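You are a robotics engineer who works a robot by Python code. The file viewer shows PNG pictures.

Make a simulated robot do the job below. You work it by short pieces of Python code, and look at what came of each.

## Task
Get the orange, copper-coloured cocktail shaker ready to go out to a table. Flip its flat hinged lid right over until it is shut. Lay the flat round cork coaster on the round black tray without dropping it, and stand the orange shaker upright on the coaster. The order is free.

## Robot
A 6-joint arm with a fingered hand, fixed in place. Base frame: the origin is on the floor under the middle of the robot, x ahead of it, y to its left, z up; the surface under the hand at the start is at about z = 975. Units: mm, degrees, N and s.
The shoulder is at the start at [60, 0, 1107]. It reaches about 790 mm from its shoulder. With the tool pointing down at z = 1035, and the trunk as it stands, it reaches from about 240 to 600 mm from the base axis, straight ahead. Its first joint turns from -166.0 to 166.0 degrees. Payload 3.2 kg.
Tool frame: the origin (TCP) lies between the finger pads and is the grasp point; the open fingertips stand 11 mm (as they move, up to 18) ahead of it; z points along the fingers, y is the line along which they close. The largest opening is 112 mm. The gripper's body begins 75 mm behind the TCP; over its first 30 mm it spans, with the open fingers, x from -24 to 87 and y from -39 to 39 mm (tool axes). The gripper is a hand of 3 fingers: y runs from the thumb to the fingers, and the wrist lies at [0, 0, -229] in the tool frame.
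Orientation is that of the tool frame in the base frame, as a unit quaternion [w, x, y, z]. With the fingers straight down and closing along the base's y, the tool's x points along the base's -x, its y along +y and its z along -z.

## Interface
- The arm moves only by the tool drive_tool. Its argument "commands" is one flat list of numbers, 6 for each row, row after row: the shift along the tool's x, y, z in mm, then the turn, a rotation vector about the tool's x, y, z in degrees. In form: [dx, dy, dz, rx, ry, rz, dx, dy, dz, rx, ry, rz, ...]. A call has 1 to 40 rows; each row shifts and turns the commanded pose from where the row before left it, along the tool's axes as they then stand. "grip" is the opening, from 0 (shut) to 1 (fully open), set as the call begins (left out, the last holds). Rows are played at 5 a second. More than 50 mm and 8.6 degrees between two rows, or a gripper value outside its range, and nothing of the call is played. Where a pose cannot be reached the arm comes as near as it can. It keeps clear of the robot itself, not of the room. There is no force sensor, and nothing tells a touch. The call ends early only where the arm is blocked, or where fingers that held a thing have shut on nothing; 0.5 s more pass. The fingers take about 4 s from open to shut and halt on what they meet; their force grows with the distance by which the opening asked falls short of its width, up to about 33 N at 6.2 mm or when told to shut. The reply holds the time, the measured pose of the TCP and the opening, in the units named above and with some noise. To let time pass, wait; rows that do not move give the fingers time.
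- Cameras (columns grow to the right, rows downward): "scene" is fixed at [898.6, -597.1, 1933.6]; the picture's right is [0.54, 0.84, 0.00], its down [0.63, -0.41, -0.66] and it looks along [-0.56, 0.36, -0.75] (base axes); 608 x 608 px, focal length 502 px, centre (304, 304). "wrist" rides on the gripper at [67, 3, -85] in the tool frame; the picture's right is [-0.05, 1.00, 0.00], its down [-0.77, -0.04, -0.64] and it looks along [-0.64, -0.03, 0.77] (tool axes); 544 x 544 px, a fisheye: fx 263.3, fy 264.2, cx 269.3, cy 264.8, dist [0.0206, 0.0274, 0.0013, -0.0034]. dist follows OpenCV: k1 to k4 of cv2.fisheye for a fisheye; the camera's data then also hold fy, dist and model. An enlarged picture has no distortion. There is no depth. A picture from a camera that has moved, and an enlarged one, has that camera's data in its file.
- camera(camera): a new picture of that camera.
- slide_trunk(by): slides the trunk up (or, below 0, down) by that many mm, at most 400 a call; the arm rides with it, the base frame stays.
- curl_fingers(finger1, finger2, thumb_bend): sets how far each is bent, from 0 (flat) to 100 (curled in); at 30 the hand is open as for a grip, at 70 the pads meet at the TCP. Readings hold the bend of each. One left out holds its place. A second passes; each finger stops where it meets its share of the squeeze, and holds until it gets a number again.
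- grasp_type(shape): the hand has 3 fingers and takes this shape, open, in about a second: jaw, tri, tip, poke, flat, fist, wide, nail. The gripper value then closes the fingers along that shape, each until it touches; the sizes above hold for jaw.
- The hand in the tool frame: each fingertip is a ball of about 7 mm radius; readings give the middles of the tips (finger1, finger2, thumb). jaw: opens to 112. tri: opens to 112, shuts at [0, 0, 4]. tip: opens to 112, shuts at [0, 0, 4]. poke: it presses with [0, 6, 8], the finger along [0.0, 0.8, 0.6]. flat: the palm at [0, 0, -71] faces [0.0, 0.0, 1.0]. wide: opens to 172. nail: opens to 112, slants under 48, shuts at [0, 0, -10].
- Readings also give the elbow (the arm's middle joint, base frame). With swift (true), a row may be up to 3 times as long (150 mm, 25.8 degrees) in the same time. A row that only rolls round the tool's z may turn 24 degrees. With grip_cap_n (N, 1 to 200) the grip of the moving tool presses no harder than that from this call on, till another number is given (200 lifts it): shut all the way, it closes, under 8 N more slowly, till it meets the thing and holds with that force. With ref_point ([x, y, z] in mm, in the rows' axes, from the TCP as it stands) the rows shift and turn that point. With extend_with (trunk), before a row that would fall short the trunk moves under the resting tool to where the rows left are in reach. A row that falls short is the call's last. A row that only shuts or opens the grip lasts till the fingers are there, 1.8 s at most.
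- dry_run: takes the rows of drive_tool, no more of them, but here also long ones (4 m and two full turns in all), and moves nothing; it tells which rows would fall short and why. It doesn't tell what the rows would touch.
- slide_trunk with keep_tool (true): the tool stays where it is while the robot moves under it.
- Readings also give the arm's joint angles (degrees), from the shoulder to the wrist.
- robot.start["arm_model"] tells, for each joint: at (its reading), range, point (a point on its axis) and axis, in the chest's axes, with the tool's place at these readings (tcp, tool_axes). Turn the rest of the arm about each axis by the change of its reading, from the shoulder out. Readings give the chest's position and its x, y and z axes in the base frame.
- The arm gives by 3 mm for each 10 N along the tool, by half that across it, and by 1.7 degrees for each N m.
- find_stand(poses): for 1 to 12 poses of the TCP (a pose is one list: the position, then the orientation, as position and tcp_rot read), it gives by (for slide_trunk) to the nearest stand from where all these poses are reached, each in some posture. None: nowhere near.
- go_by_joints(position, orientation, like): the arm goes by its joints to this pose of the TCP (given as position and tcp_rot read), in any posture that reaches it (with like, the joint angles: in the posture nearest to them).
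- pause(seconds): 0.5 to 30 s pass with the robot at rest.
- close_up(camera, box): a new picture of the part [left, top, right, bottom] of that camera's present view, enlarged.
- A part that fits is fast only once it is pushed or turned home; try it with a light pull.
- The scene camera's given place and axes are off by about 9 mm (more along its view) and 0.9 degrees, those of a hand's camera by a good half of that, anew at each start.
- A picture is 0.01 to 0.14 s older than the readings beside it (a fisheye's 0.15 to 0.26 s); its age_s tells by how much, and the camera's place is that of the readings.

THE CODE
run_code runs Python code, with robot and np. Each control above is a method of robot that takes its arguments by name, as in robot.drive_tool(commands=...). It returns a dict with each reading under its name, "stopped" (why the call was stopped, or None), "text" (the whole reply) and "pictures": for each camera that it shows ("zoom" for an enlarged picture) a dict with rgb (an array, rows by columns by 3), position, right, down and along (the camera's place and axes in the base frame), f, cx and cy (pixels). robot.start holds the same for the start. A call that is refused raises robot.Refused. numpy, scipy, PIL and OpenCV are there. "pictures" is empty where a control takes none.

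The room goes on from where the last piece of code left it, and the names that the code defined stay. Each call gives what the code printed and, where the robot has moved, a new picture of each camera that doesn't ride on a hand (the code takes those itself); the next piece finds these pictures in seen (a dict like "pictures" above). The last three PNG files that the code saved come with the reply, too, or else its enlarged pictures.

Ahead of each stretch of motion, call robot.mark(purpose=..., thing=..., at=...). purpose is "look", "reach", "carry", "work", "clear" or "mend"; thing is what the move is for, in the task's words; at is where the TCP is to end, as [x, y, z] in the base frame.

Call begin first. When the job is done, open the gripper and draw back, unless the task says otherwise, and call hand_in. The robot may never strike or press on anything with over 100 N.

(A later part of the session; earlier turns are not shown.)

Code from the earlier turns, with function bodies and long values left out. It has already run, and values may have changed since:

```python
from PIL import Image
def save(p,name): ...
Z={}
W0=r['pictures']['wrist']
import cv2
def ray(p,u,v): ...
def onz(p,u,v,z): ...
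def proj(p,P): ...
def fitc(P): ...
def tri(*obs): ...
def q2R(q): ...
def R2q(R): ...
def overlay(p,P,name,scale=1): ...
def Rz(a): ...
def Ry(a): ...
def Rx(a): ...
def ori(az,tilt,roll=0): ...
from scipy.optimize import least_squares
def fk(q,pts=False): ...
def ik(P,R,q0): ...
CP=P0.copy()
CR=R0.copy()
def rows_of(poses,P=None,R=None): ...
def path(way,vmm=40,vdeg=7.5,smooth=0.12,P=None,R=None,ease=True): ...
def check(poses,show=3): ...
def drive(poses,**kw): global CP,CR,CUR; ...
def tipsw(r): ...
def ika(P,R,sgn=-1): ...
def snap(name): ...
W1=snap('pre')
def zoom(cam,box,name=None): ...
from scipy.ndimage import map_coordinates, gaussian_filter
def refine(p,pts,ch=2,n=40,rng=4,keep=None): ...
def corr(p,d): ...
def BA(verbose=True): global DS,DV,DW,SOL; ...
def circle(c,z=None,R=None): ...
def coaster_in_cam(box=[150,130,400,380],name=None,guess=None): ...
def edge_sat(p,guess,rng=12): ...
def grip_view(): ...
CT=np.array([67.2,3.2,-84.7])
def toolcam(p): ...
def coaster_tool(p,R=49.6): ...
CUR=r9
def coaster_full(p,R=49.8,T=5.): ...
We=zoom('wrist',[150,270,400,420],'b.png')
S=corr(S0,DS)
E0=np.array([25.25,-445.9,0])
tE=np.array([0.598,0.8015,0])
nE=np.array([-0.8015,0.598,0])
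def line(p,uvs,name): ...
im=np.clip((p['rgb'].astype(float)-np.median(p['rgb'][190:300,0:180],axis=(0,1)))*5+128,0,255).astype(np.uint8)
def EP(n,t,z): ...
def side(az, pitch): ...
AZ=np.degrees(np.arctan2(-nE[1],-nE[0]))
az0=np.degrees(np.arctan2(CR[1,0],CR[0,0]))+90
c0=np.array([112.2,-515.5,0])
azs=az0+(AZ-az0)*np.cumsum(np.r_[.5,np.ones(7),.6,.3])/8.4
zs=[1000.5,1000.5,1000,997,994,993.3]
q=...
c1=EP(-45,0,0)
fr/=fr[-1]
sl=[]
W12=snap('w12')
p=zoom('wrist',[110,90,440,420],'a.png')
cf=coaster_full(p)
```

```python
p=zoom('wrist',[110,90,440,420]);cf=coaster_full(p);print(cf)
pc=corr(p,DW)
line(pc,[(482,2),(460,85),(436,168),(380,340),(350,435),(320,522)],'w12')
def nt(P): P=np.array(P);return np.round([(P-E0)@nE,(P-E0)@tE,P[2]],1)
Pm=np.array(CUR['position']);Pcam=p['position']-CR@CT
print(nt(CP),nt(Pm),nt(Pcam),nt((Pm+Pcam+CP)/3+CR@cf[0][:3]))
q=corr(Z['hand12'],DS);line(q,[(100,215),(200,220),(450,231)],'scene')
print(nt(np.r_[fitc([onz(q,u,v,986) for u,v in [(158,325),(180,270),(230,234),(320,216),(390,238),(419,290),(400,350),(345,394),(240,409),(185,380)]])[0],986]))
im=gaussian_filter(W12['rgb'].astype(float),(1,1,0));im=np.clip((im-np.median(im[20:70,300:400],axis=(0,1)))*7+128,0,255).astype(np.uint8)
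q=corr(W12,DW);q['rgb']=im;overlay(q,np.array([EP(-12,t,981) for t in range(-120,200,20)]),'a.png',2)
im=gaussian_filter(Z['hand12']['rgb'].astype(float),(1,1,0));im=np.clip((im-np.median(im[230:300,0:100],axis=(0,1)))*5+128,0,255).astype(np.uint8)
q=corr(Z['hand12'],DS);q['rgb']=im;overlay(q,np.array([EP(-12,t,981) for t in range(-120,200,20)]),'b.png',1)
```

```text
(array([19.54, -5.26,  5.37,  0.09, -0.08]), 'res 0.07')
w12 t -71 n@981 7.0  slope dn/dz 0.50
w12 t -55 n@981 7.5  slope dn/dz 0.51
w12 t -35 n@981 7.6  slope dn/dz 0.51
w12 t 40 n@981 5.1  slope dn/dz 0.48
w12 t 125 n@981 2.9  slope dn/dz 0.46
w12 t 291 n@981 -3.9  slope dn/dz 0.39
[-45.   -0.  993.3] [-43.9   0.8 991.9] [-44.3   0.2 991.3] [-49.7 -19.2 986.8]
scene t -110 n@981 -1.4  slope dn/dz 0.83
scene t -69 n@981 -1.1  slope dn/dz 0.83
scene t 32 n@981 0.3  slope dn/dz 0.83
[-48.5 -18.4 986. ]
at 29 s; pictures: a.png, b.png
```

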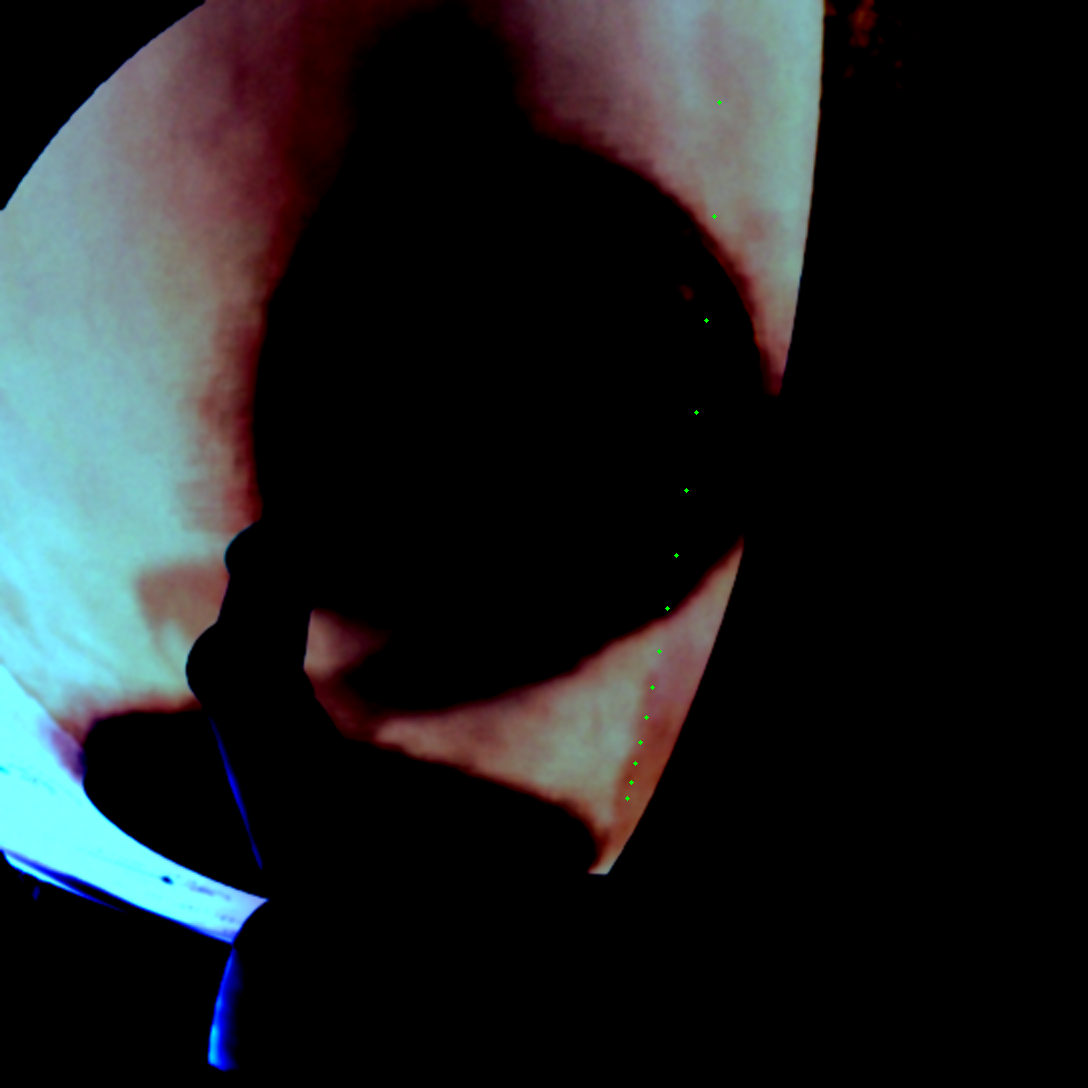

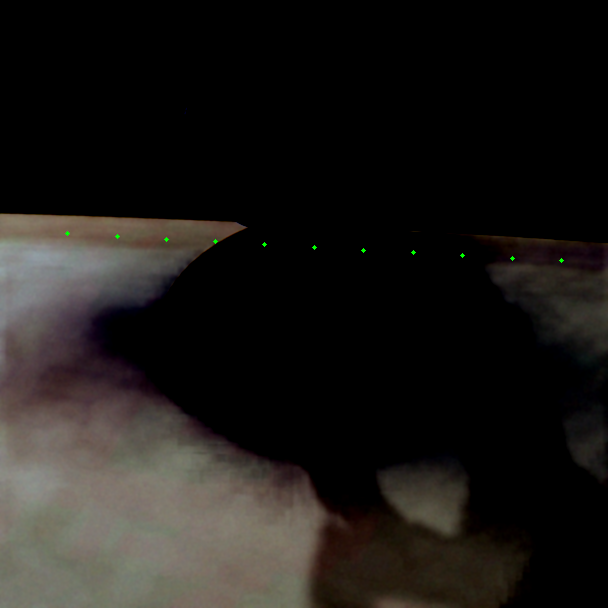

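```python
thb=np.array([0,-60.5,3.3])
def bythumb(n,t,z,pitch):
    R=side(AZ,pitch);return (EP(n,t,z)-R@thb,R)
pp=[bythumb(-107,-2,990.3,90),bythumb(-109.5,-8,990.5,88.5),bythumb(-110,-15,990.5,87),bythumb(-110,-19.3,990.5,85.5),bythumb(-110,-19.3,990.5,84),bythumb(-110,-19.3,990.5,82.5),bythumb(-110,-19.3,990.5,81.5),bythumb(-110,-19.3,990.5,81.5)]
print(nt(pp[-1][0]+pp[-1][1]@[0,59.5,4.2]))
robot.mark(purpose='work',thing='cork coaster',at=[float(x) for x in pp[-1][0]])
r13=drive(pp,grip=0.93)
print([nt(x) for x in tipsw(r13)])
cf=coaster_full(grip_view());print(cf,nt(np.array(CUR['position'])+CR@cf[0][:3]))
```

```text
[  8.5 -19.3 971.9]
stopped None t 31.2 pos [53.2, -489.0, 986.8] err [-0.32  2.08  1.98] roterr [-0.14, -0.05, -0.11] w 103.8 bend [33.0, 33.0, 33.0] q [94.0, 42.3, 0.0, 75.2, -153.0, -68.5, -42.6]
 tips [[10.1, 59.4, 4.3], [-9.5, 58.3, 4.0], [0.1, -59.2, 3.7]] world [[0.5, -462.4, 973.9], [13.0, -447.3, 974.4], [100.6, -524.3, 991.7]]
[array([  9.9, -28. , 973.9]), array([  8.9,  -8.4, 974.4]), array([-107.3,  -17.8,  991.7])]
(array([ 0.78,  0.33, -0.19, -7.62, -0.18]), 'res 0.10') [-47.8 -18.6 986.9]
at 31 s; pictures: scene, a.png, b.png
```

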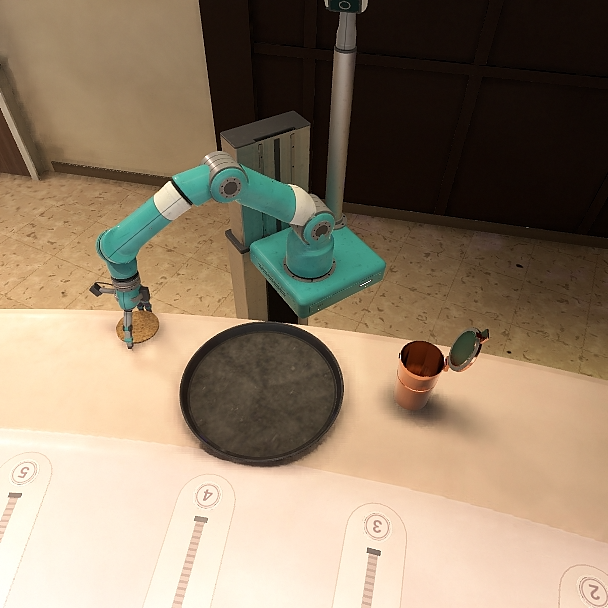

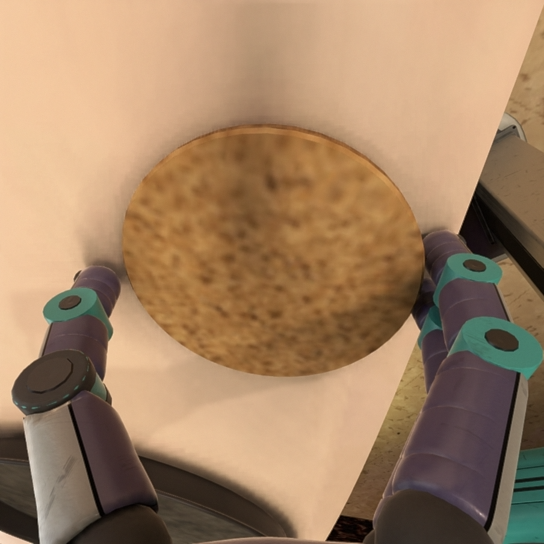

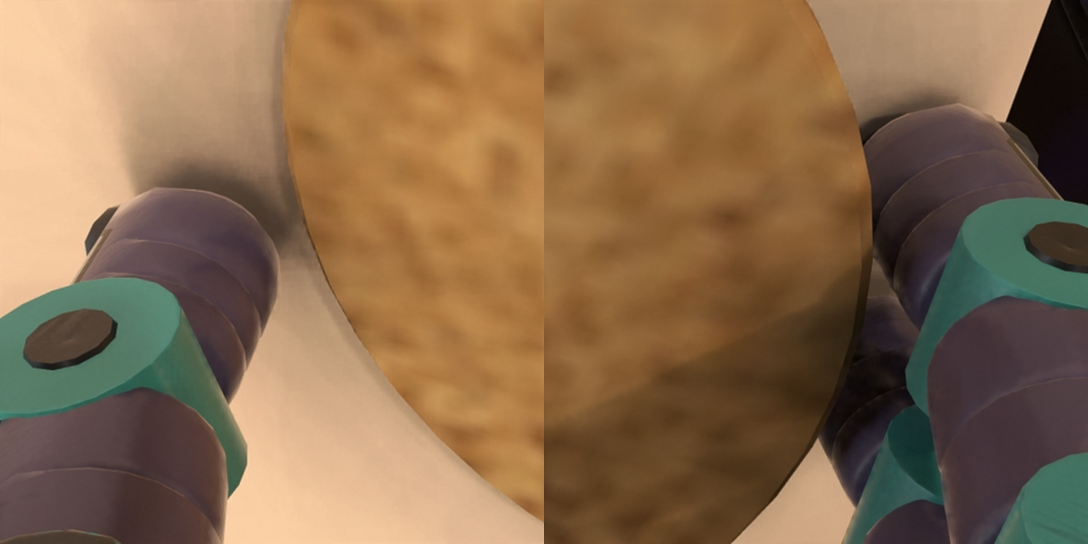

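```python
pp=[bythumb(n,-20,989.7,81.5) for n in (-107,-102,-96,-90,-85.5,-83,-82.5,-82.5)]
robot.mark(purpose='work',thing='cork coaster',at=[float(x) for x in pp[-1][0]])
r14=drive(pp)
print([nt(x) for x in tipsw(r14)])
p=grip_view();cf=coaster_full(p);print(cf,nt(np.array(CUR['position'])+CR@cf[0][:3]),nt(CP+CR@cf[0][:3]),nt(p['position']+CR@(cf[0][:3]-CT)))
Z['hand14']=zoom('scene',[90,275,190,375],'c.png')
```

```text
stopped None t 32.9 pos [32.7, -472.0, 984.1] err [1.64 3.19 0.08] roterr [0.01, -0.1, -0.11] w 104.6 bend [32.0, 33.0, 33.0] q [97.1, 39.5, 0.0, 81.1, -153.2, -65.1, -47.6]
 tips [[9.7, 59.2, 4.4], [-9.5, 58.3, 4.0], [0.3, -59.2, 3.8]] world [[-19.5, -445.2, 971.0], [-7.4, -430.3, 971.5], [80.0, -507.5, 989.1]]
[array([ 36.3, -26.3, 971. ]), array([ 35.5,  -7.1, 971.5]), array([-80.7, -16.6, 989.1])]
(array([ 1.36, -4.  , -2.41, -8.27, -0.03]), 'res 0.21') [-25.2 -17.8 987.1] [-25.8 -21.4 987. ] [-24.7 -20.2 987.1]
at 33 s; pictures: scene, a.png, b.png, c.png
```

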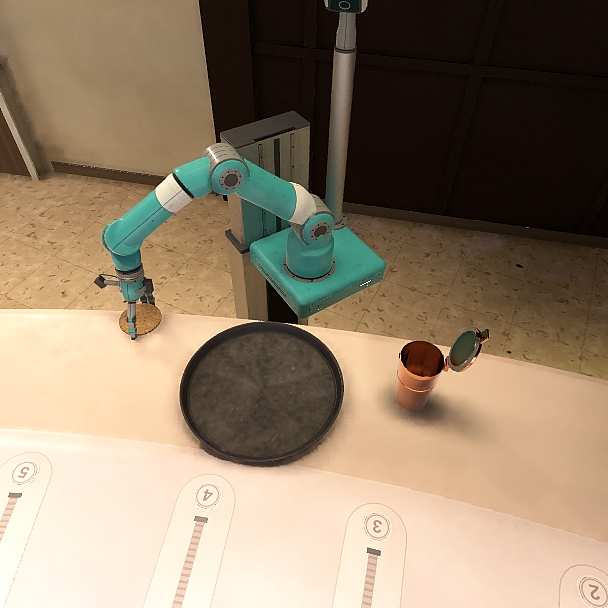

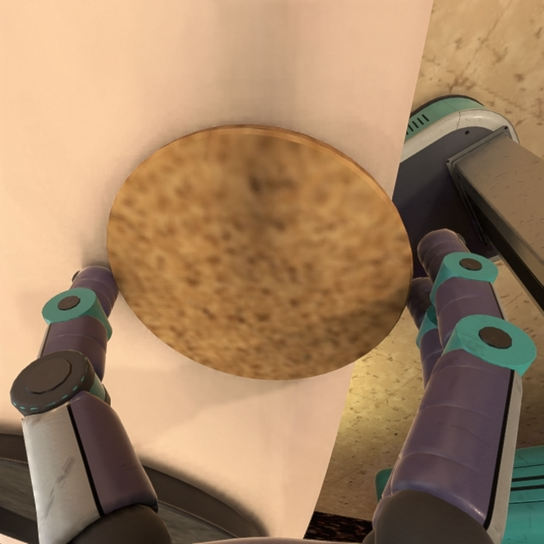

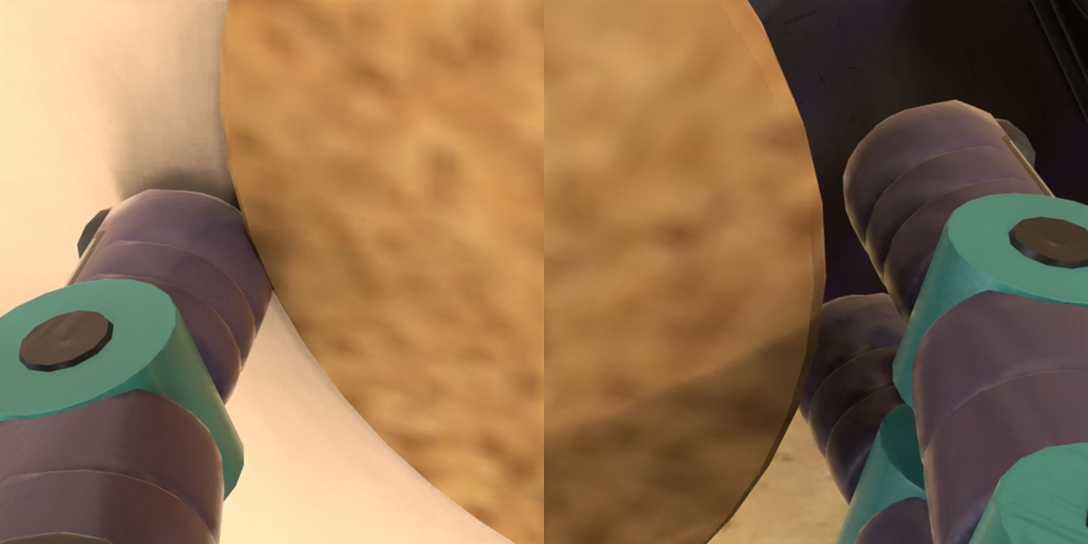

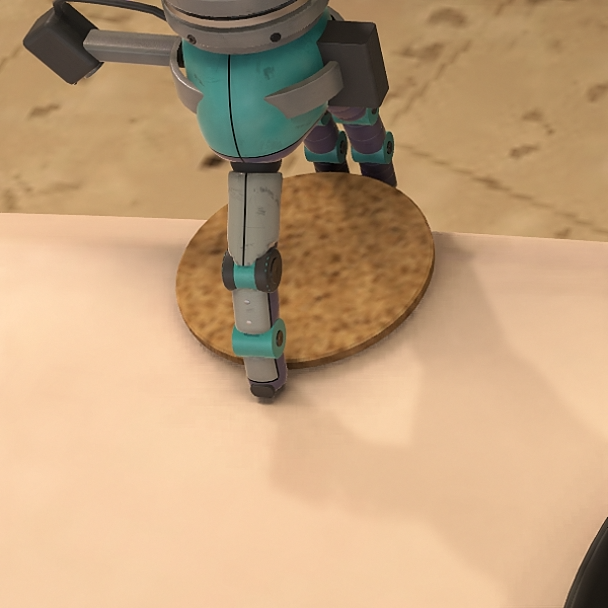

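```python
def byfing(n,t,z,pitch,y):
    R=side(AZ,pitch);return (EP(n,t,z)-R@np.array([0,y,4.2]),R)
print(nt(CP+CR@[0,59.5,4.2]))
p1=[byfing(34.8,-20.3,971.5,79,59.5),byfing(35,-20.6,972,73,59.5),byfing(37,-21,972,66,59.5),byfing(40,-21,972,61,59.5)]
u=np.cumsum(np.r_[.6,np.ones(11),.7,.3]);u/=u[-1]
p2=[byfing(40+9*np.sin(np.pi*s)-4*s,-21,972,61-56*s,max(19,59.5-2.9*(i+1.3))) for i,s in enumerate(u)]
check(p1+p2,4)
robot.mark(purpose='reach',thing='cork coaster',at=[float(x) for x in p2[-1][0]])
r15=drive(p1)
if not r15['stopped']:
    r15=drive(p2,grip=0.2)
print([nt(x) for x in tipsw(r15)])
W15=snap('w15');Image.fromarray(W15['rgb']).resize((1088,1088),Image.BICUBIC).save('a.png')
W15z=zoom('wrist',[180,120,360,320],'b.png')
Z['hand15']=zoom('scene',[90,260,190,360],'c.png')
```

```text
[ 36.  -20.  971.1]
0 [  31.39 -475.81  986.98] [  98.1    38.78    0.     81.87 -150.78  -64.    -50.5 ] 0.0
4 [  15.96 -465.17 1004.83] [ 109.69   33.38    0.     94.83 -123.3   -58.03  -84.22] 0.0
8 [  -4.33 -450.03 1008.26] [ 120.54   35.64    0.    101.88  -98.08  -67.7  -108.83] 0.0
12 [ -16.25 -441.14 1003.62] [ 127.98   44.19    0.    103.4   -79.07  -84.97 -121.  ] 0.0
16 [ -18.27 -439.63  993.27] [ 130.7    55.86    0.    100.42  -63.71 -103.65 -123.81] 0.0
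17 [ -18.19 -439.69  991.29] [ 130.76   57.07    0.     99.93  -62.43 -105.27 -123.79] 0.0
every row is in reach
fingertips at the last pose, as now bent (base frame): [[-23.0, -446.0, 932.0], [-12.0, -430.0, 932.0], [-11.0, -443.0, 1050.0]]
stopped None t 34.2 pos [20.5, -467.2, 1005.3] err [-0.21  1.51  0.78] roterr [0.12, 0.08, -0.04] w 104.6 bend [32.0, 33.0, 33.0] q [107.9, 33.3, 0.0, 93.9, -127.1, -57.4, -80.1]
 tips [[9.7, 59.2, 4.4], [-9.5, 58.3, 4.0], [0.1, -60.2, 3.9]] world [[-25.1, -445.4, 972.7], [-13.1, -430.3, 973.4], [64.1, -499.8, 1031.2]]
stopped None t 37.4 pos [-17.3, -438.2, 989.7] err [ 0.89  1.49 -1.59] roterr [-0.08, -0.07, 0.0] w 23.1 bend [62.0, 62.0, 62.0] q [130.7, 57.2, 0.0, 100.3, -62.6, -105.0, -124.4]
 tips [[9.7, 18.4, 3.8], [-9.5, 18.2, 3.7], [-0.5, -17.8, 3.5]] world [[-21.4, -447.3, 971.0], [-10.0, -431.8, 971.2], [-12.9, -440.8, 1007.1]]
[array([ 36.5, -29. , 971. ]), array([ 36.6,  -9.8, 971.2]), array([  33.6,  -18.8, 1007.1])]
at 37 s; pictures: scene, a.png, b.png, c.png
```

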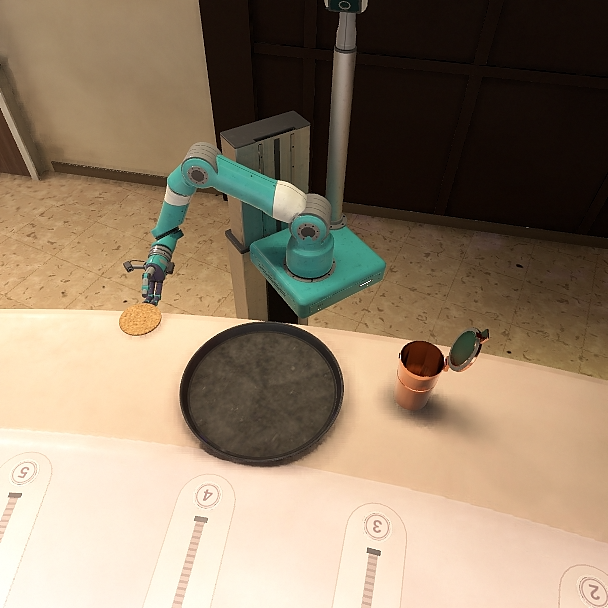

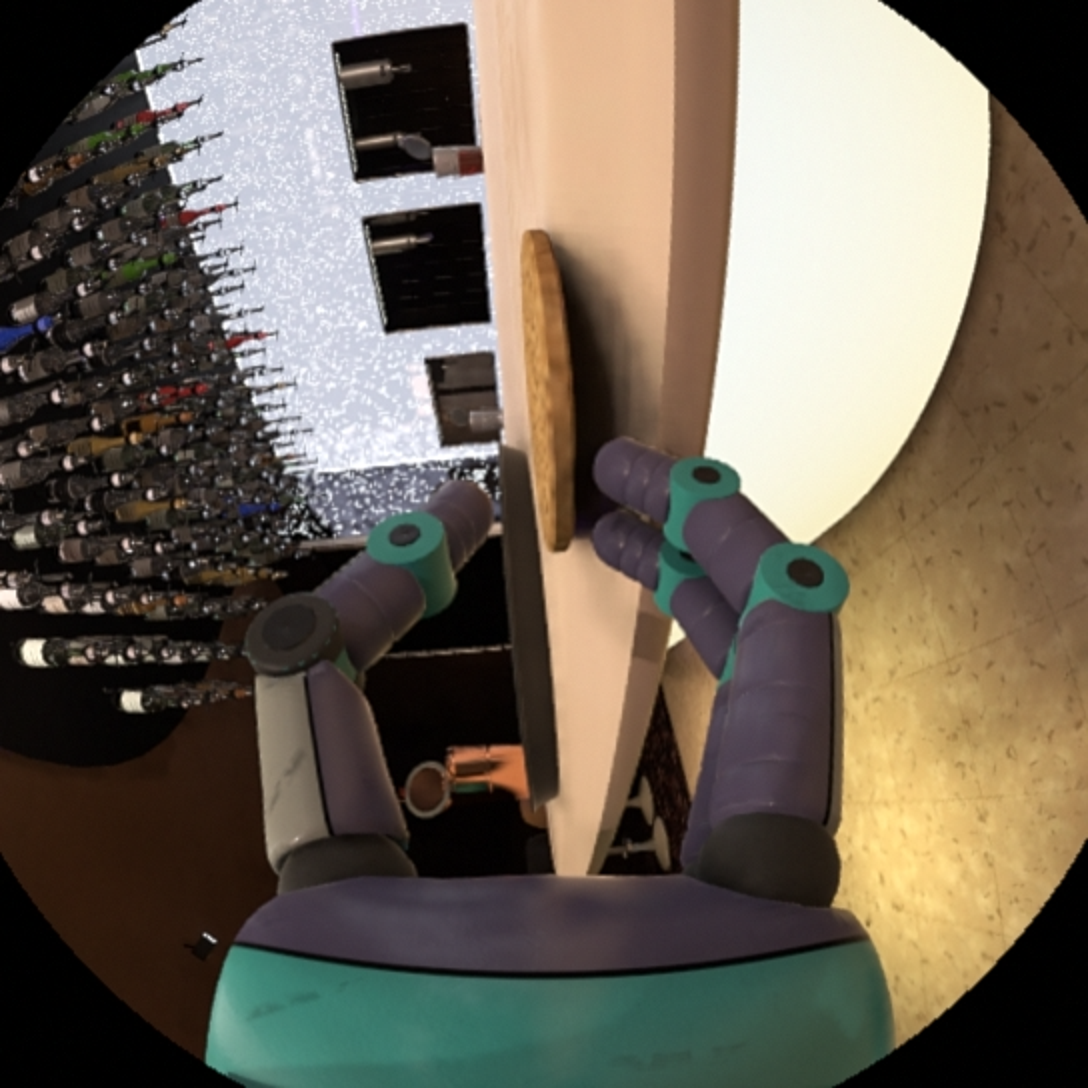

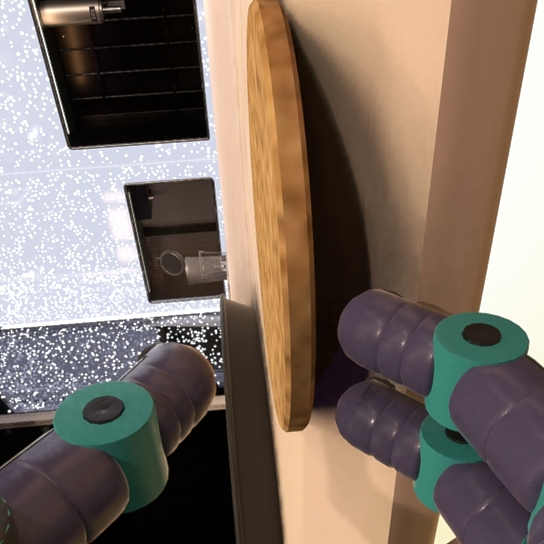

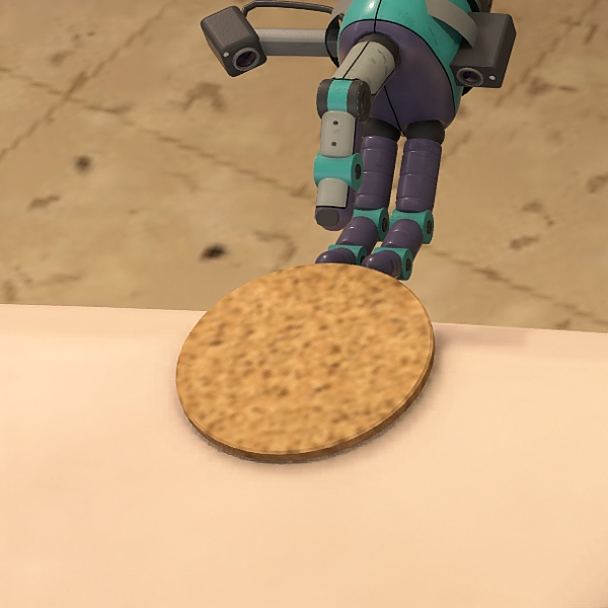

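```python
q=corr(Z['hand15'],DS)
cS2=[(176,372),(200,320),(260,277),(330,263),(400,283),(433,335),(415,390),(350,440),(280,455),(205,432)]
cfit=fitc([onz(q,u,v,986.5) for u,v in cS2]);print(cfit,nt(np.r_[cfit[0],986.5]))
C=EP(-25.2,-20,986.8)
overlay(corr(W15z,DW),np.r_[circle(np.r_[C,49.8]),circle(np.r_[C,49.8],981.8),tipsw(r15),[EP(18,t,957.5) for t in range(-60,60,10)]],'a.png',2)
W15s=zoom('wrist',[195,355,285,445],'b.png')
q=toolcam(W15)
def onx(q,u,v,x): 
    o,d=ray(q,u,v);return o+d*(x-o[0])/d[0]
for n_,u,v,x in [('f1 dip',706,474,18.5),('f1 pip',805,571,19.5),('f1 tip',623,467,10),('th dip',404,535,9),('th pip',287,631,11),('th tip',461,510,0)]: print(n_,onx(q,u/2,v/2,x))
q=toolcam(W1)
for n_,u,v,x in [('f1 dip',848,488,18.5),('f1 pip',866,590,19.5),('th dip',256,542,9),('th pip',254,636,11)]: print('open',n_,onx(q,u/2,v/2,x))
```

```text
(array([  35.04, -476.13]), np.float64(49.518504157688625), np.float64(0.24778311615295223)) [-25.9 -18.4 986.5]
f1 dip [ 18.5   29.42 -10.53]
f1 pip [ 19.5   37.98 -36.79]
f1 tip [10.   16.71  5.3 ]
th dip [  9.   -26.   -13.08]
th pip [ 11.   -40.37 -38.13]
th tip [  0.   -18.69   5.7 ]
open f1 dip [ 18.5   56.01 -15.57]
open f1 pip [ 19.5   46.26 -41.33]
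open th dip [  9.   -58.14 -13.69]
open th pip [ 11.   -46.17 -39.39]
at 37 s; pictures: a.png, b.png
```

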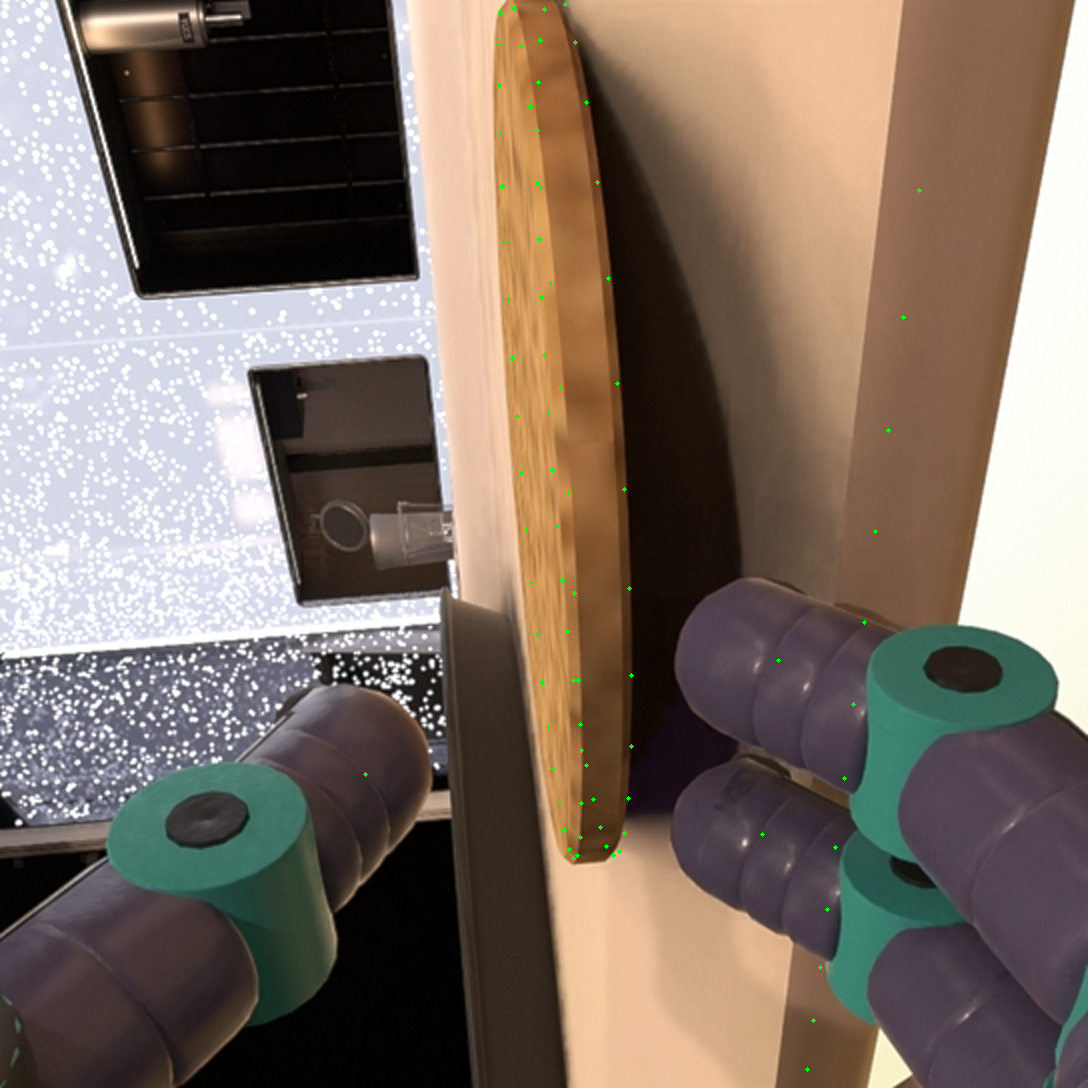

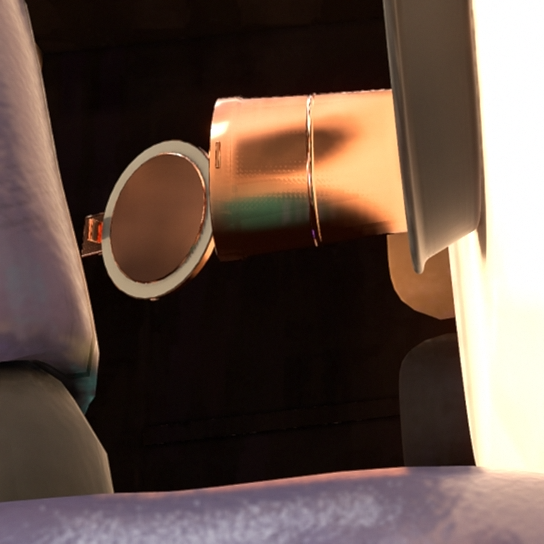

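```python
p1=[byfing(n,-20.7,z,pt,18.5) for n,z,pt in [(33,972.3,6),(27,972.8,8),(20,973.2,10),(15,973.8,11.5),(12.5,974.3,12)]]
robot.mark(purpose='reach',thing='cork coaster',at=[float(x) for x in p1[-1][0]])
r16=drive(p1);print([nt(x) for x in tipsw(r16)])
zoom('wrist',[180,140,360,340],'a.png')
if not r16['stopped']:
    r16=drive([(CP-nE*d,CR) for d in (1,2,3,3,3,3)],grip=0.0,grip_cap_n=9)
print([nt(x) for x in tipsw(r16)])
W16z=zoom('wrist',[180,100,360,360],'b.png')
Z['hand16']=zoom('scene',[90,260,190,360],'c.png')
```

```text
stopped None t 38.7 pos [4.3, -453.3, 992.9] err [ 1.66  1.56 -0.37] roterr [-0.27, 0.04, -0.02] w 23.1 bend [62.0, 62.0, 62.0] q [126.4, 52.0, 0.0, 102.5, -66.7, -94.3, -125.6]
 tips [[9.7, 18.4, 3.8], [-9.5, 18.2, 3.7], [-0.5, -17.8, 3.5]] world [[-1.7, -461.0, 974.1], [9.8, -445.5, 974.3], [10.4, -457.2, 1009.5]]
[array([ 12.6, -28.2, 974.1]), array([ 12.6,  -9. , 974.3]), array([   5.2,  -18. , 1009.5])]
stopped None t 40.4 pos [7.0, -455.5, 992.9] err [ 1.95  1.15 -0.37] roterr [-0.19, 0.08, -0.05] w 3.5 bend [70.0, 70.0, 69.0] q [125.8, 51.8, 0.0, 102.6, -66.3, -94.0, -125.7]
 tips [[10.4, 8.0, 3.9], [-10.1, 6.9, 4.1], [0.5, -7.9, 2.6]] world [[2.5, -465.1, 984.3], [15.1, -448.9, 985.3], [10.1, -458.4, 1000.1]]
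[array([  6.8, -29. , 984.3]), array([  6.3,  -8.5, 985.3]), array([   4.7,  -19.1, 1000.1])]
at 40 s; pictures: scene, a.png, b.png, c.png
```

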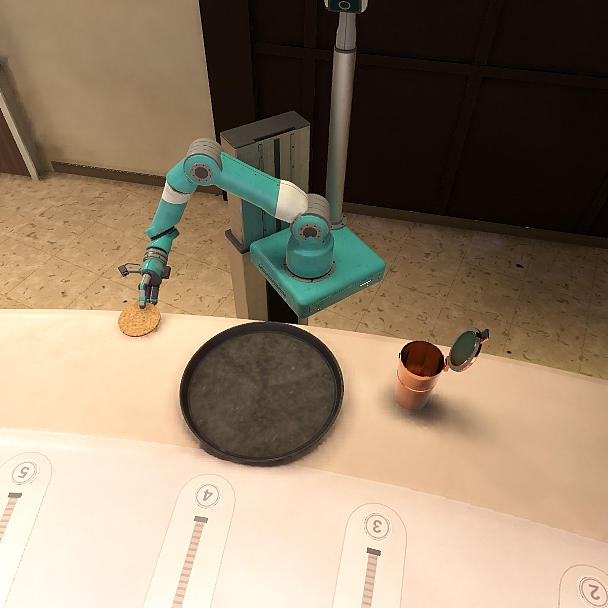

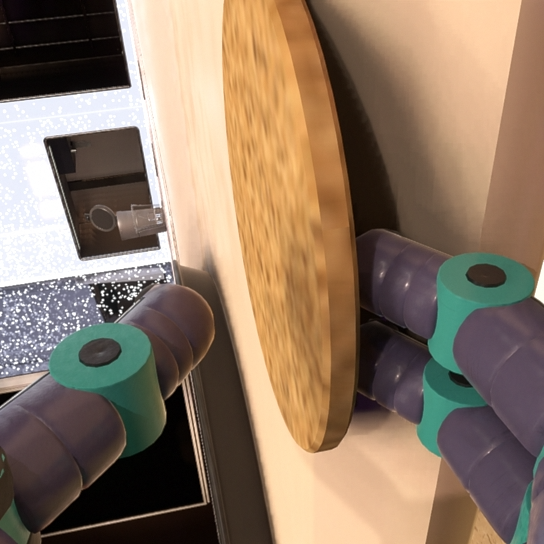

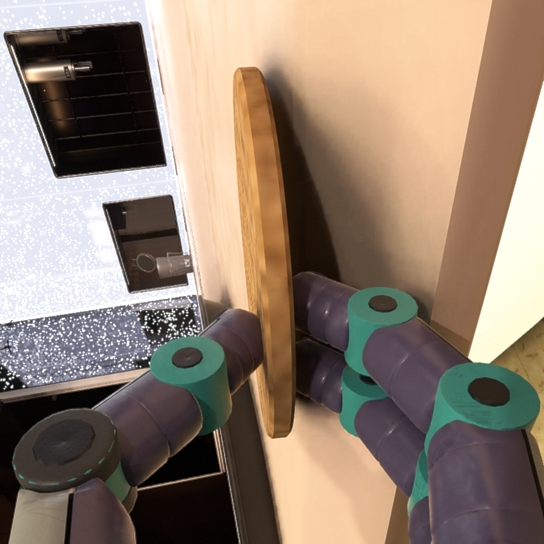

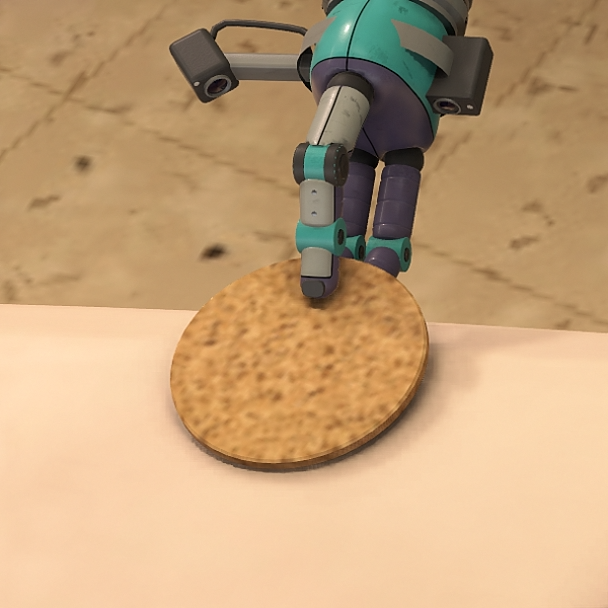

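```python
robot.mark(purpose='carry',thing='cork coaster',at=[float(x) for x in CP+[0,0,16]-nE*6])
r17=drive([(CP+np.array([0,0,16])*s-nE*6*s,CR) for s in (.15,.45,.8,1,1)])
W17z=zoom('wrist',[180,100,360,360],'b.png')
Z['hand17']=zoom('scene',[90,260,190,360],'c.png')
```

```text
stopped None t 41.5 pos [9.2, -459.8, 1008.4] err [-0.66  0.44 -0.87] roterr [-0.27, 0.04, -0.02] w 3.8 bend [70.0, 70.0, 69.0] q [125.0, 49.7, 0.0, 102.6, -66.2, -93.7, -123.6]
 tips [[10.4, 8.0, 3.9], [-10.1, 6.9, 4.1], [0.5, -7.9, 2.6]] world [[4.7, -469.4, 999.8], [17.3, -453.2, 1000.8], [12.3, -462.7, 1015.6]]
at 42 s; pictures: scene, b.png, c.png
```

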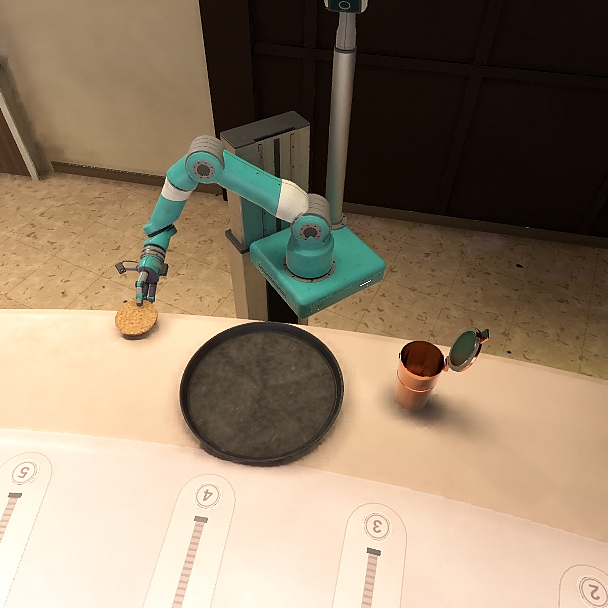

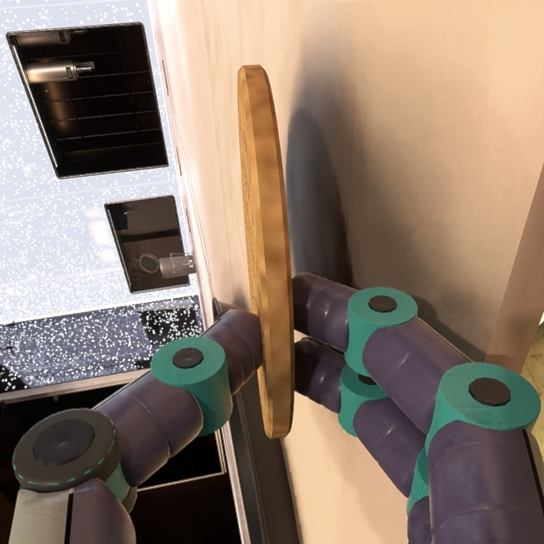

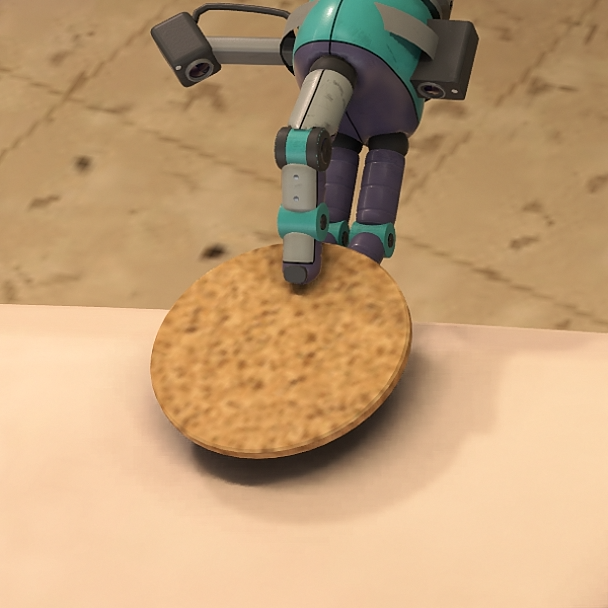

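```python
def disc(x,h,R=49.8,n=180):
    Rr=Rx(x[3])@Rz(x[4]);t=np.linspace(0,2*np.pi,n,endpoint=False)
    return x[:3]+np.c_[R*np.cos(t),np.full(n,h),R*np.sin(t)]@Rr.T
def sil_res(q,P,pts):
    hull=cv2.convexHull(proj(q,P).astype(np.float32)*1.0)[:,0].astype(float)
    uv=proj(q,P);idx=cv2.convexHull(uv.astype(np.float32),returnPoints=False)[:,0];H=uv[idx];Dd=np.roll(H,-1,0)-H
    N=np.c_[Dd[:,1],-Dd[:,0]];N/=np.linalg.norm(N,axis=1)[:,None]
    if (N*(H-H.mean(0))).sum()<0: N=-N
    return np.array([((np.array(p)-H)*N).sum(1).max() for p in pts])
wp=[(251,65),(237,85),(241,180),(248,290),(261,400),(278,439),(293,410),(291,270),(283,165),(270,85)]
sp=[(151,365),(175,300),(235,254),(330,245),(390,275),(412,330),(388,400),(330,444),(255,459),(190,441),(160,405)]
Pm=(np.array(CUR['position'])+CP)/2
def f(x):
    P=np.r_[disc(x,-2.3),disc(x,2.3)]
    return np.r_[sil_res(toolcam(W17z),P,wp),sil_res(corr(Z['hand17'],DS),P@CR.T+Pm,sp)/3]
s=least_squares(f,[0,0,40,0,0.]);print(s.x,s.fun);HELD=s.x
extra=[lambda S:(S['coaster'][2]-986.6)/.4, lambda S:(S['base'][2]-982.5)/1.]
BA()
print(fitc([onz(corr(Z['tray'],DS),u,v,985.5) for u,v in [(77,295),(130,172),(220,116),(320,102),(440,139),(529,280),(480,412),(290,488),(150,445)]]))
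```

```text
[ 1.18 -0.28 38.16 -1.32 -3.03] [-0.16  2.76 -1.64 -0.98  0.68  1.05 -1.74  1.46  2.01 -0.97 -0.28 -1.89
 -2.9  -3.13 -0.8  -0.61 -1.39 -2.11 -1.54  0.49  0.51]
rms 0.6322416684519794 DS [ 0.51  0.64 12.69  0.15  1.28 -0.2 ] DW [-0.11 -1.06 -2.55 -0.25 -0.48 -0.07] [0.77 0.74 0.61 0.19 0.14 0.13]
coaster [ 184.09 -626.92  986.73   49.49] [0.57 0.43 0.38 0.15]
tray [ 364.92 -328.16 1004.72  174.41] [0.8  0.58 0.97 0.39]
rim [ 551.59  -68.32 1120.55   43.53] [1.34 0.96 1.09 0.27]
base [551.76 -68.38 982.61  36.35] [1.4  0.99 0.94 0.65]
sp1 [ 355.53 -243.8   986.1 ] [1.52 1.3  2.42]
sp2 [ 294.92 -433.43  986.48] [1.34 1.19 2.12]
(array([ 364.54, -328.88]), np.float64(156.09185187251234), np.float64(1.920594523019588))
at 42 s; pictures: none, as the robot has not moved
```

```python
AZT=-5;ZF=986.;TC=np.array([365,-328.5,ZF]);fw=Rz(AZT)@np.array([1.,0,0])
def TP(s,h): return TC+fw*s+np.array([0,0,h])
Ra=side(AZT,25);far=np.array([1,3.3,87.8])
Pa=TP(53,-1)-Ra@far
pp=path([([45,-455,1078],side(-32,15)),([290,-338,1082],side(-8,23)),(Pa+[0,0,14],Ra)],vmm=32,smooth=.1)+[(Pa+[0,0,z],Ra) for z in (8,3,0)]
check(pp,3)
print(min((p+r@far)[2] for p,r in pp[4:-6]))
robot.mark(purpose='carry',thing='cork coaster',at=[float(x) for x in Pa])
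r18=drive(pp)
W18=snap('w18');Image.fromarray(W18['rgb']).resize((1088,1088),Image.BICUBIC).save('a.png')
W18z=zoom('wrist',[180,100,400,360],'b.png')
Z['hand18']=zoom('scene',[200,330,310,440],'c.png')
```

```text
0 [  14.9  -459.49 1019.14] [ 124.62   47.65    0.    103.3   -66.72  -93.84 -122.18] 0.0
3 [  64.33 -445.19 1074.88] [ 119.19   35.71    0.    107.95  -71.21  -91.87 -115.36] 0.0
6 [ 148.54 -405.56 1079.69] [ 109.25   28.27    0.    118.1   -72.76  -87.15 -119.69] 0.0
9 [ 234.5  -364.51 1081.09] [  96.03   22.86    0.    124.47  -72.65  -80.79 -122.09] 0.0
12 [ 315.15 -331.62 1060.42] [  81.26   23.92    0.    126.06  -69.48  -72.77 -126.57] 0.0
15 [ 340.   -325.31 1033.1 ] [  76.58   28.44    0.    125.67  -65.79  -70.12 -131.97] 0.0
17 [ 340.   -325.31 1025.1 ] [  76.58   29.84    0.    125.79  -64.84  -70.29 -133.67] 0.0
every row is in reach
fingertips at the last pose, as now bent (base frame): [[341.0, -334.0, 1016.0], [343.0, -314.0, 1017.0], [347.0, -325.0, 1031.0]]
1036.307948581498
stopped None t 45.4 pos [341.8, -324.9, 1025.4] err [1.8  0.41 0.3 ] roterr [0.15, 0.03, 0.08] w 3.8 bend [70.0, 70.0, 69.0] q [76.2, 30.0, 0.0, 125.9, -64.3, -70.2, -133.9]
 tips [[10.4, 8.0, 3.9], [-10.1, 6.9, 4.1], [0.5, -7.9, 2.6]] world [[341.1, -335.3, 1016.5], [343.5, -314.9, 1017.4], [347.4, -325.9, 1031.5]]
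at 45 s; pictures: scene, a.png, b.png, c.png
```

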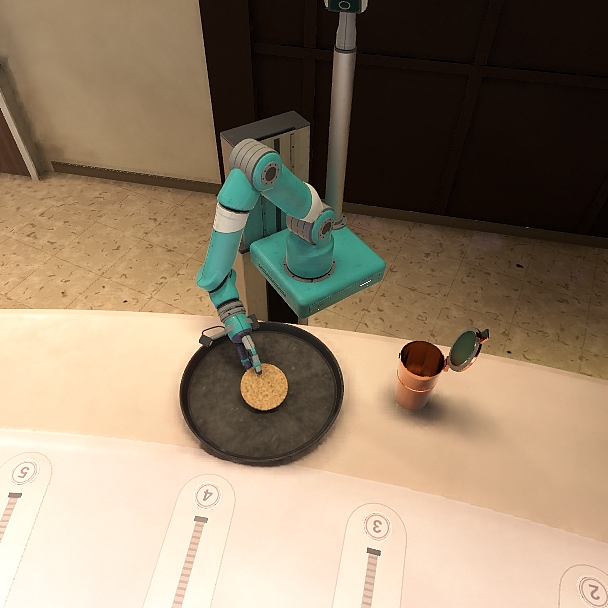

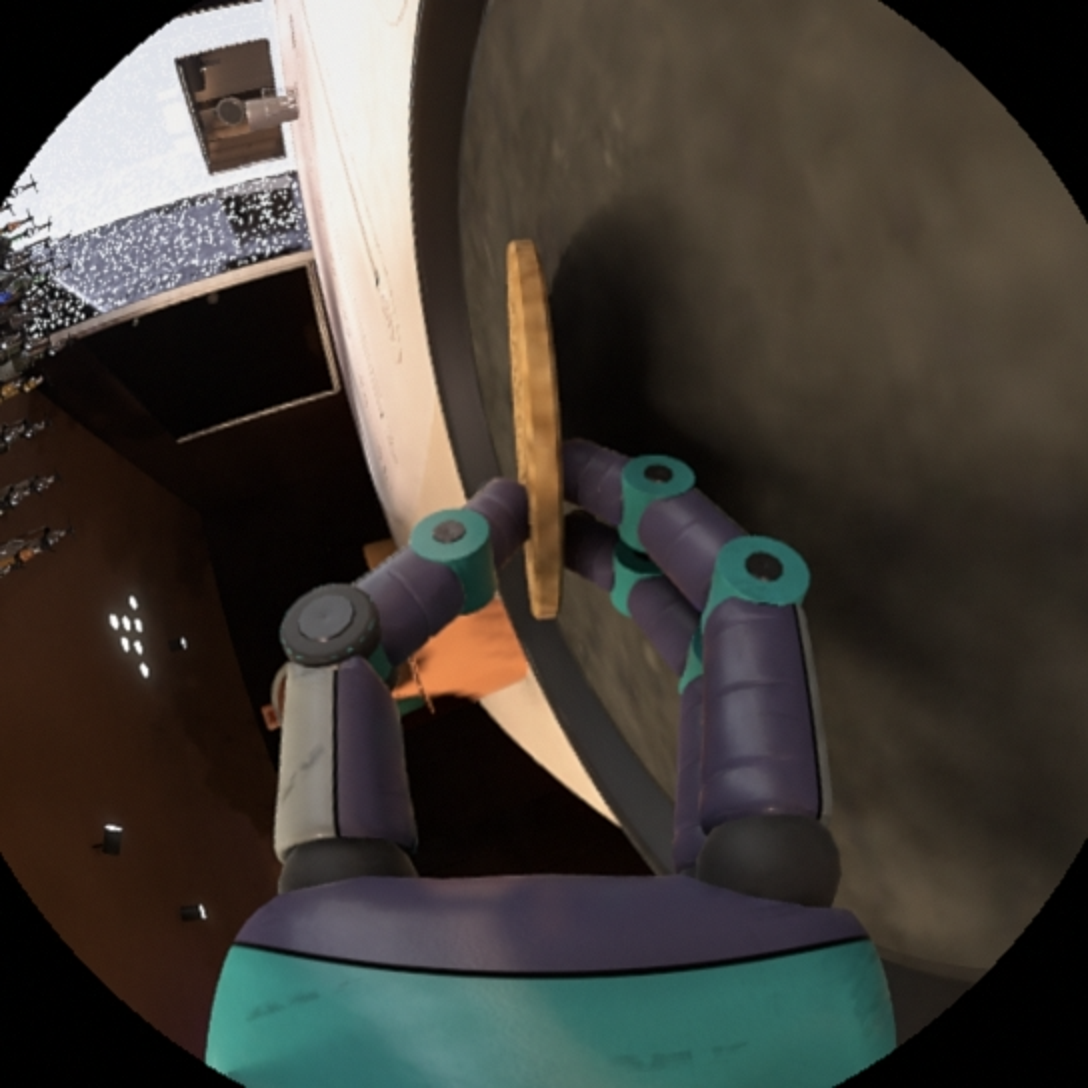

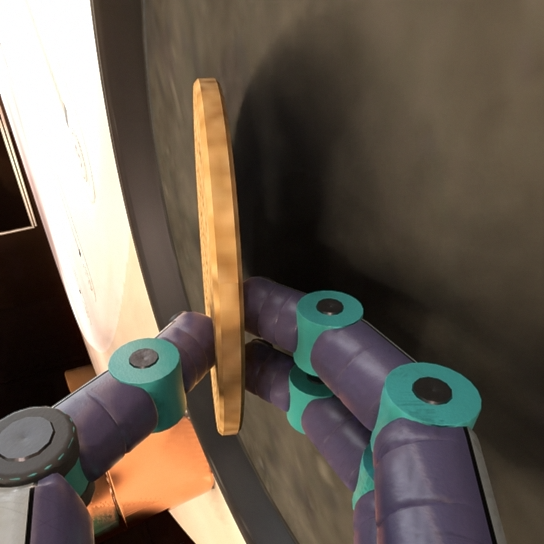

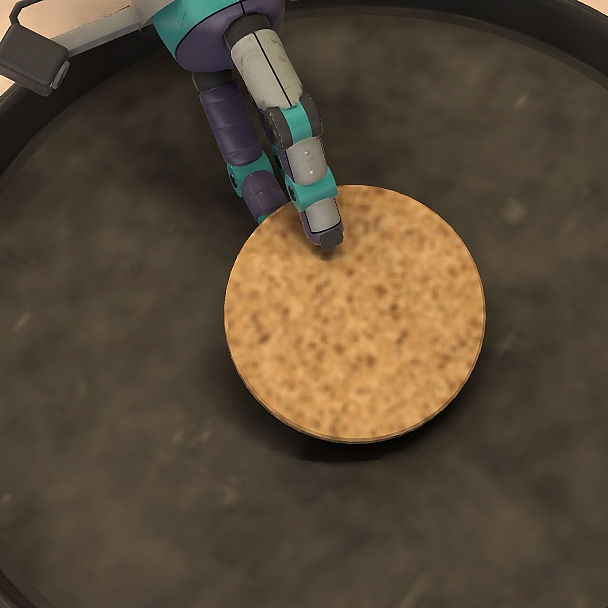

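```python
def byf(s,h,pitch,y):
    R=side(AZT,pitch);return (TP(s,h)+R@np.array([-1,0,0])-R@np.array([0,y,4.]),R)
def sh(P): P=np.array(P)-TC;return np.round([P@fw,P@np.cross([0,0,1],fw),P[2]],1)
print(sh(CP+CR@[0,7.7,4]))
pp=[byf(-25.5,28,27,7.7),byf(-27.2,24,31,7.7),byf(-29,20.5,35,7.7),byf(-30,19,38,7.7),byf(-30,19,38,7.7)]
robot.mark(purpose='carry',thing='cork coaster',at=[float(x) for x in pp[-1][0]])
r19=drive(pp);print([sh(x) for x in tipsw(r19)])
W19z=zoom('wrist',[140,100,400,360],'b.png')
Z['hand19']=zoom('scene',[200,330,310,440],'c.png')
def cork_contour(p,step=6):
    a=gaussian_filter(p['rgb'].astype(float),(.7,.7,0));s=(a[...,0]-a[...,2])/(a[...,0]+a[...,2]+1)
    m=((s>.27)&(a[...,0]>100)&(a[...,1]>.6*a[...,0])).astype(np.uint8);m=cv2.morphologyEx(m,cv2.MORPH_OPEN,np.ones((3,3)))
    return max(cv2.findContours(m,cv2.RETR_EXTERNAL,cv2.CHAIN_APPROX_NONE)[0],key=cv2.contourArea)[:,0][::step].astype(float)
def held_fit(pw,ps,x0):
    Pm=(np.array(CUR['position'])+CP)/2;wp=cork_contour(pw,10);sp=cork_contour(ps,10)
    def f(x):
        P=np.r_[disc(x,-2.3),disc(x,2.3)]
        return np.r_[sil_res(toolcam(pw),P,wp),sil_res(corr(ps,DS),P@CR.T+Pm,sp)/3]
    s=least_squares(f,x0,loss='cauchy',f_scale=1.5);P=disc(s.x,2.5)@CR.T+Pm
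    print(s.x,np.median(np.abs(s.fun)),'low',sh(P[P[:,2].argmin()]),'high',sh(P[P[:,2].argmax()]));return s.x
held_fit(W18z,Z['hand18'],HELD) if False else None
H19=held_fit(W19z,Z['hand19'],[1,-12,36,20,-3.])
```

```text
[-24.8   1.   30.4]
stopped None t 46.7 pos [337.6, -323.4, 1012.8] err [ 0.82  1.63 -0.73] roterr [0.14, -0.03, 0.34] w 3.6 bend [68.0, 69.0, 69.0] q [72.2, 25.6, 0.0, 123.1, -79.9, -54.7, -124.2]
 tips [[10.0, 9.3, 5.2], [-9.8, 8.5, 4.6], [-0.1, -7.8, 1.6]] world [[335.1, -333.2, 1002.2], [336.9, -313.5, 1003.3], [343.6, -323.9, 1018.0]]
[array([-29.4,  -7.3,  16.2]), array([-29.3,  12.5,  17.3]), array([-21.7,   2.7,  32. ])]
[  0.81 -13.34  36.34  23.02   2.67] 0.6570146286677808 low [55.4 -7.5 -0.2] high [-39.1   9.8  26. ]
at 47 s; pictures: scene, b.png, c.png
```

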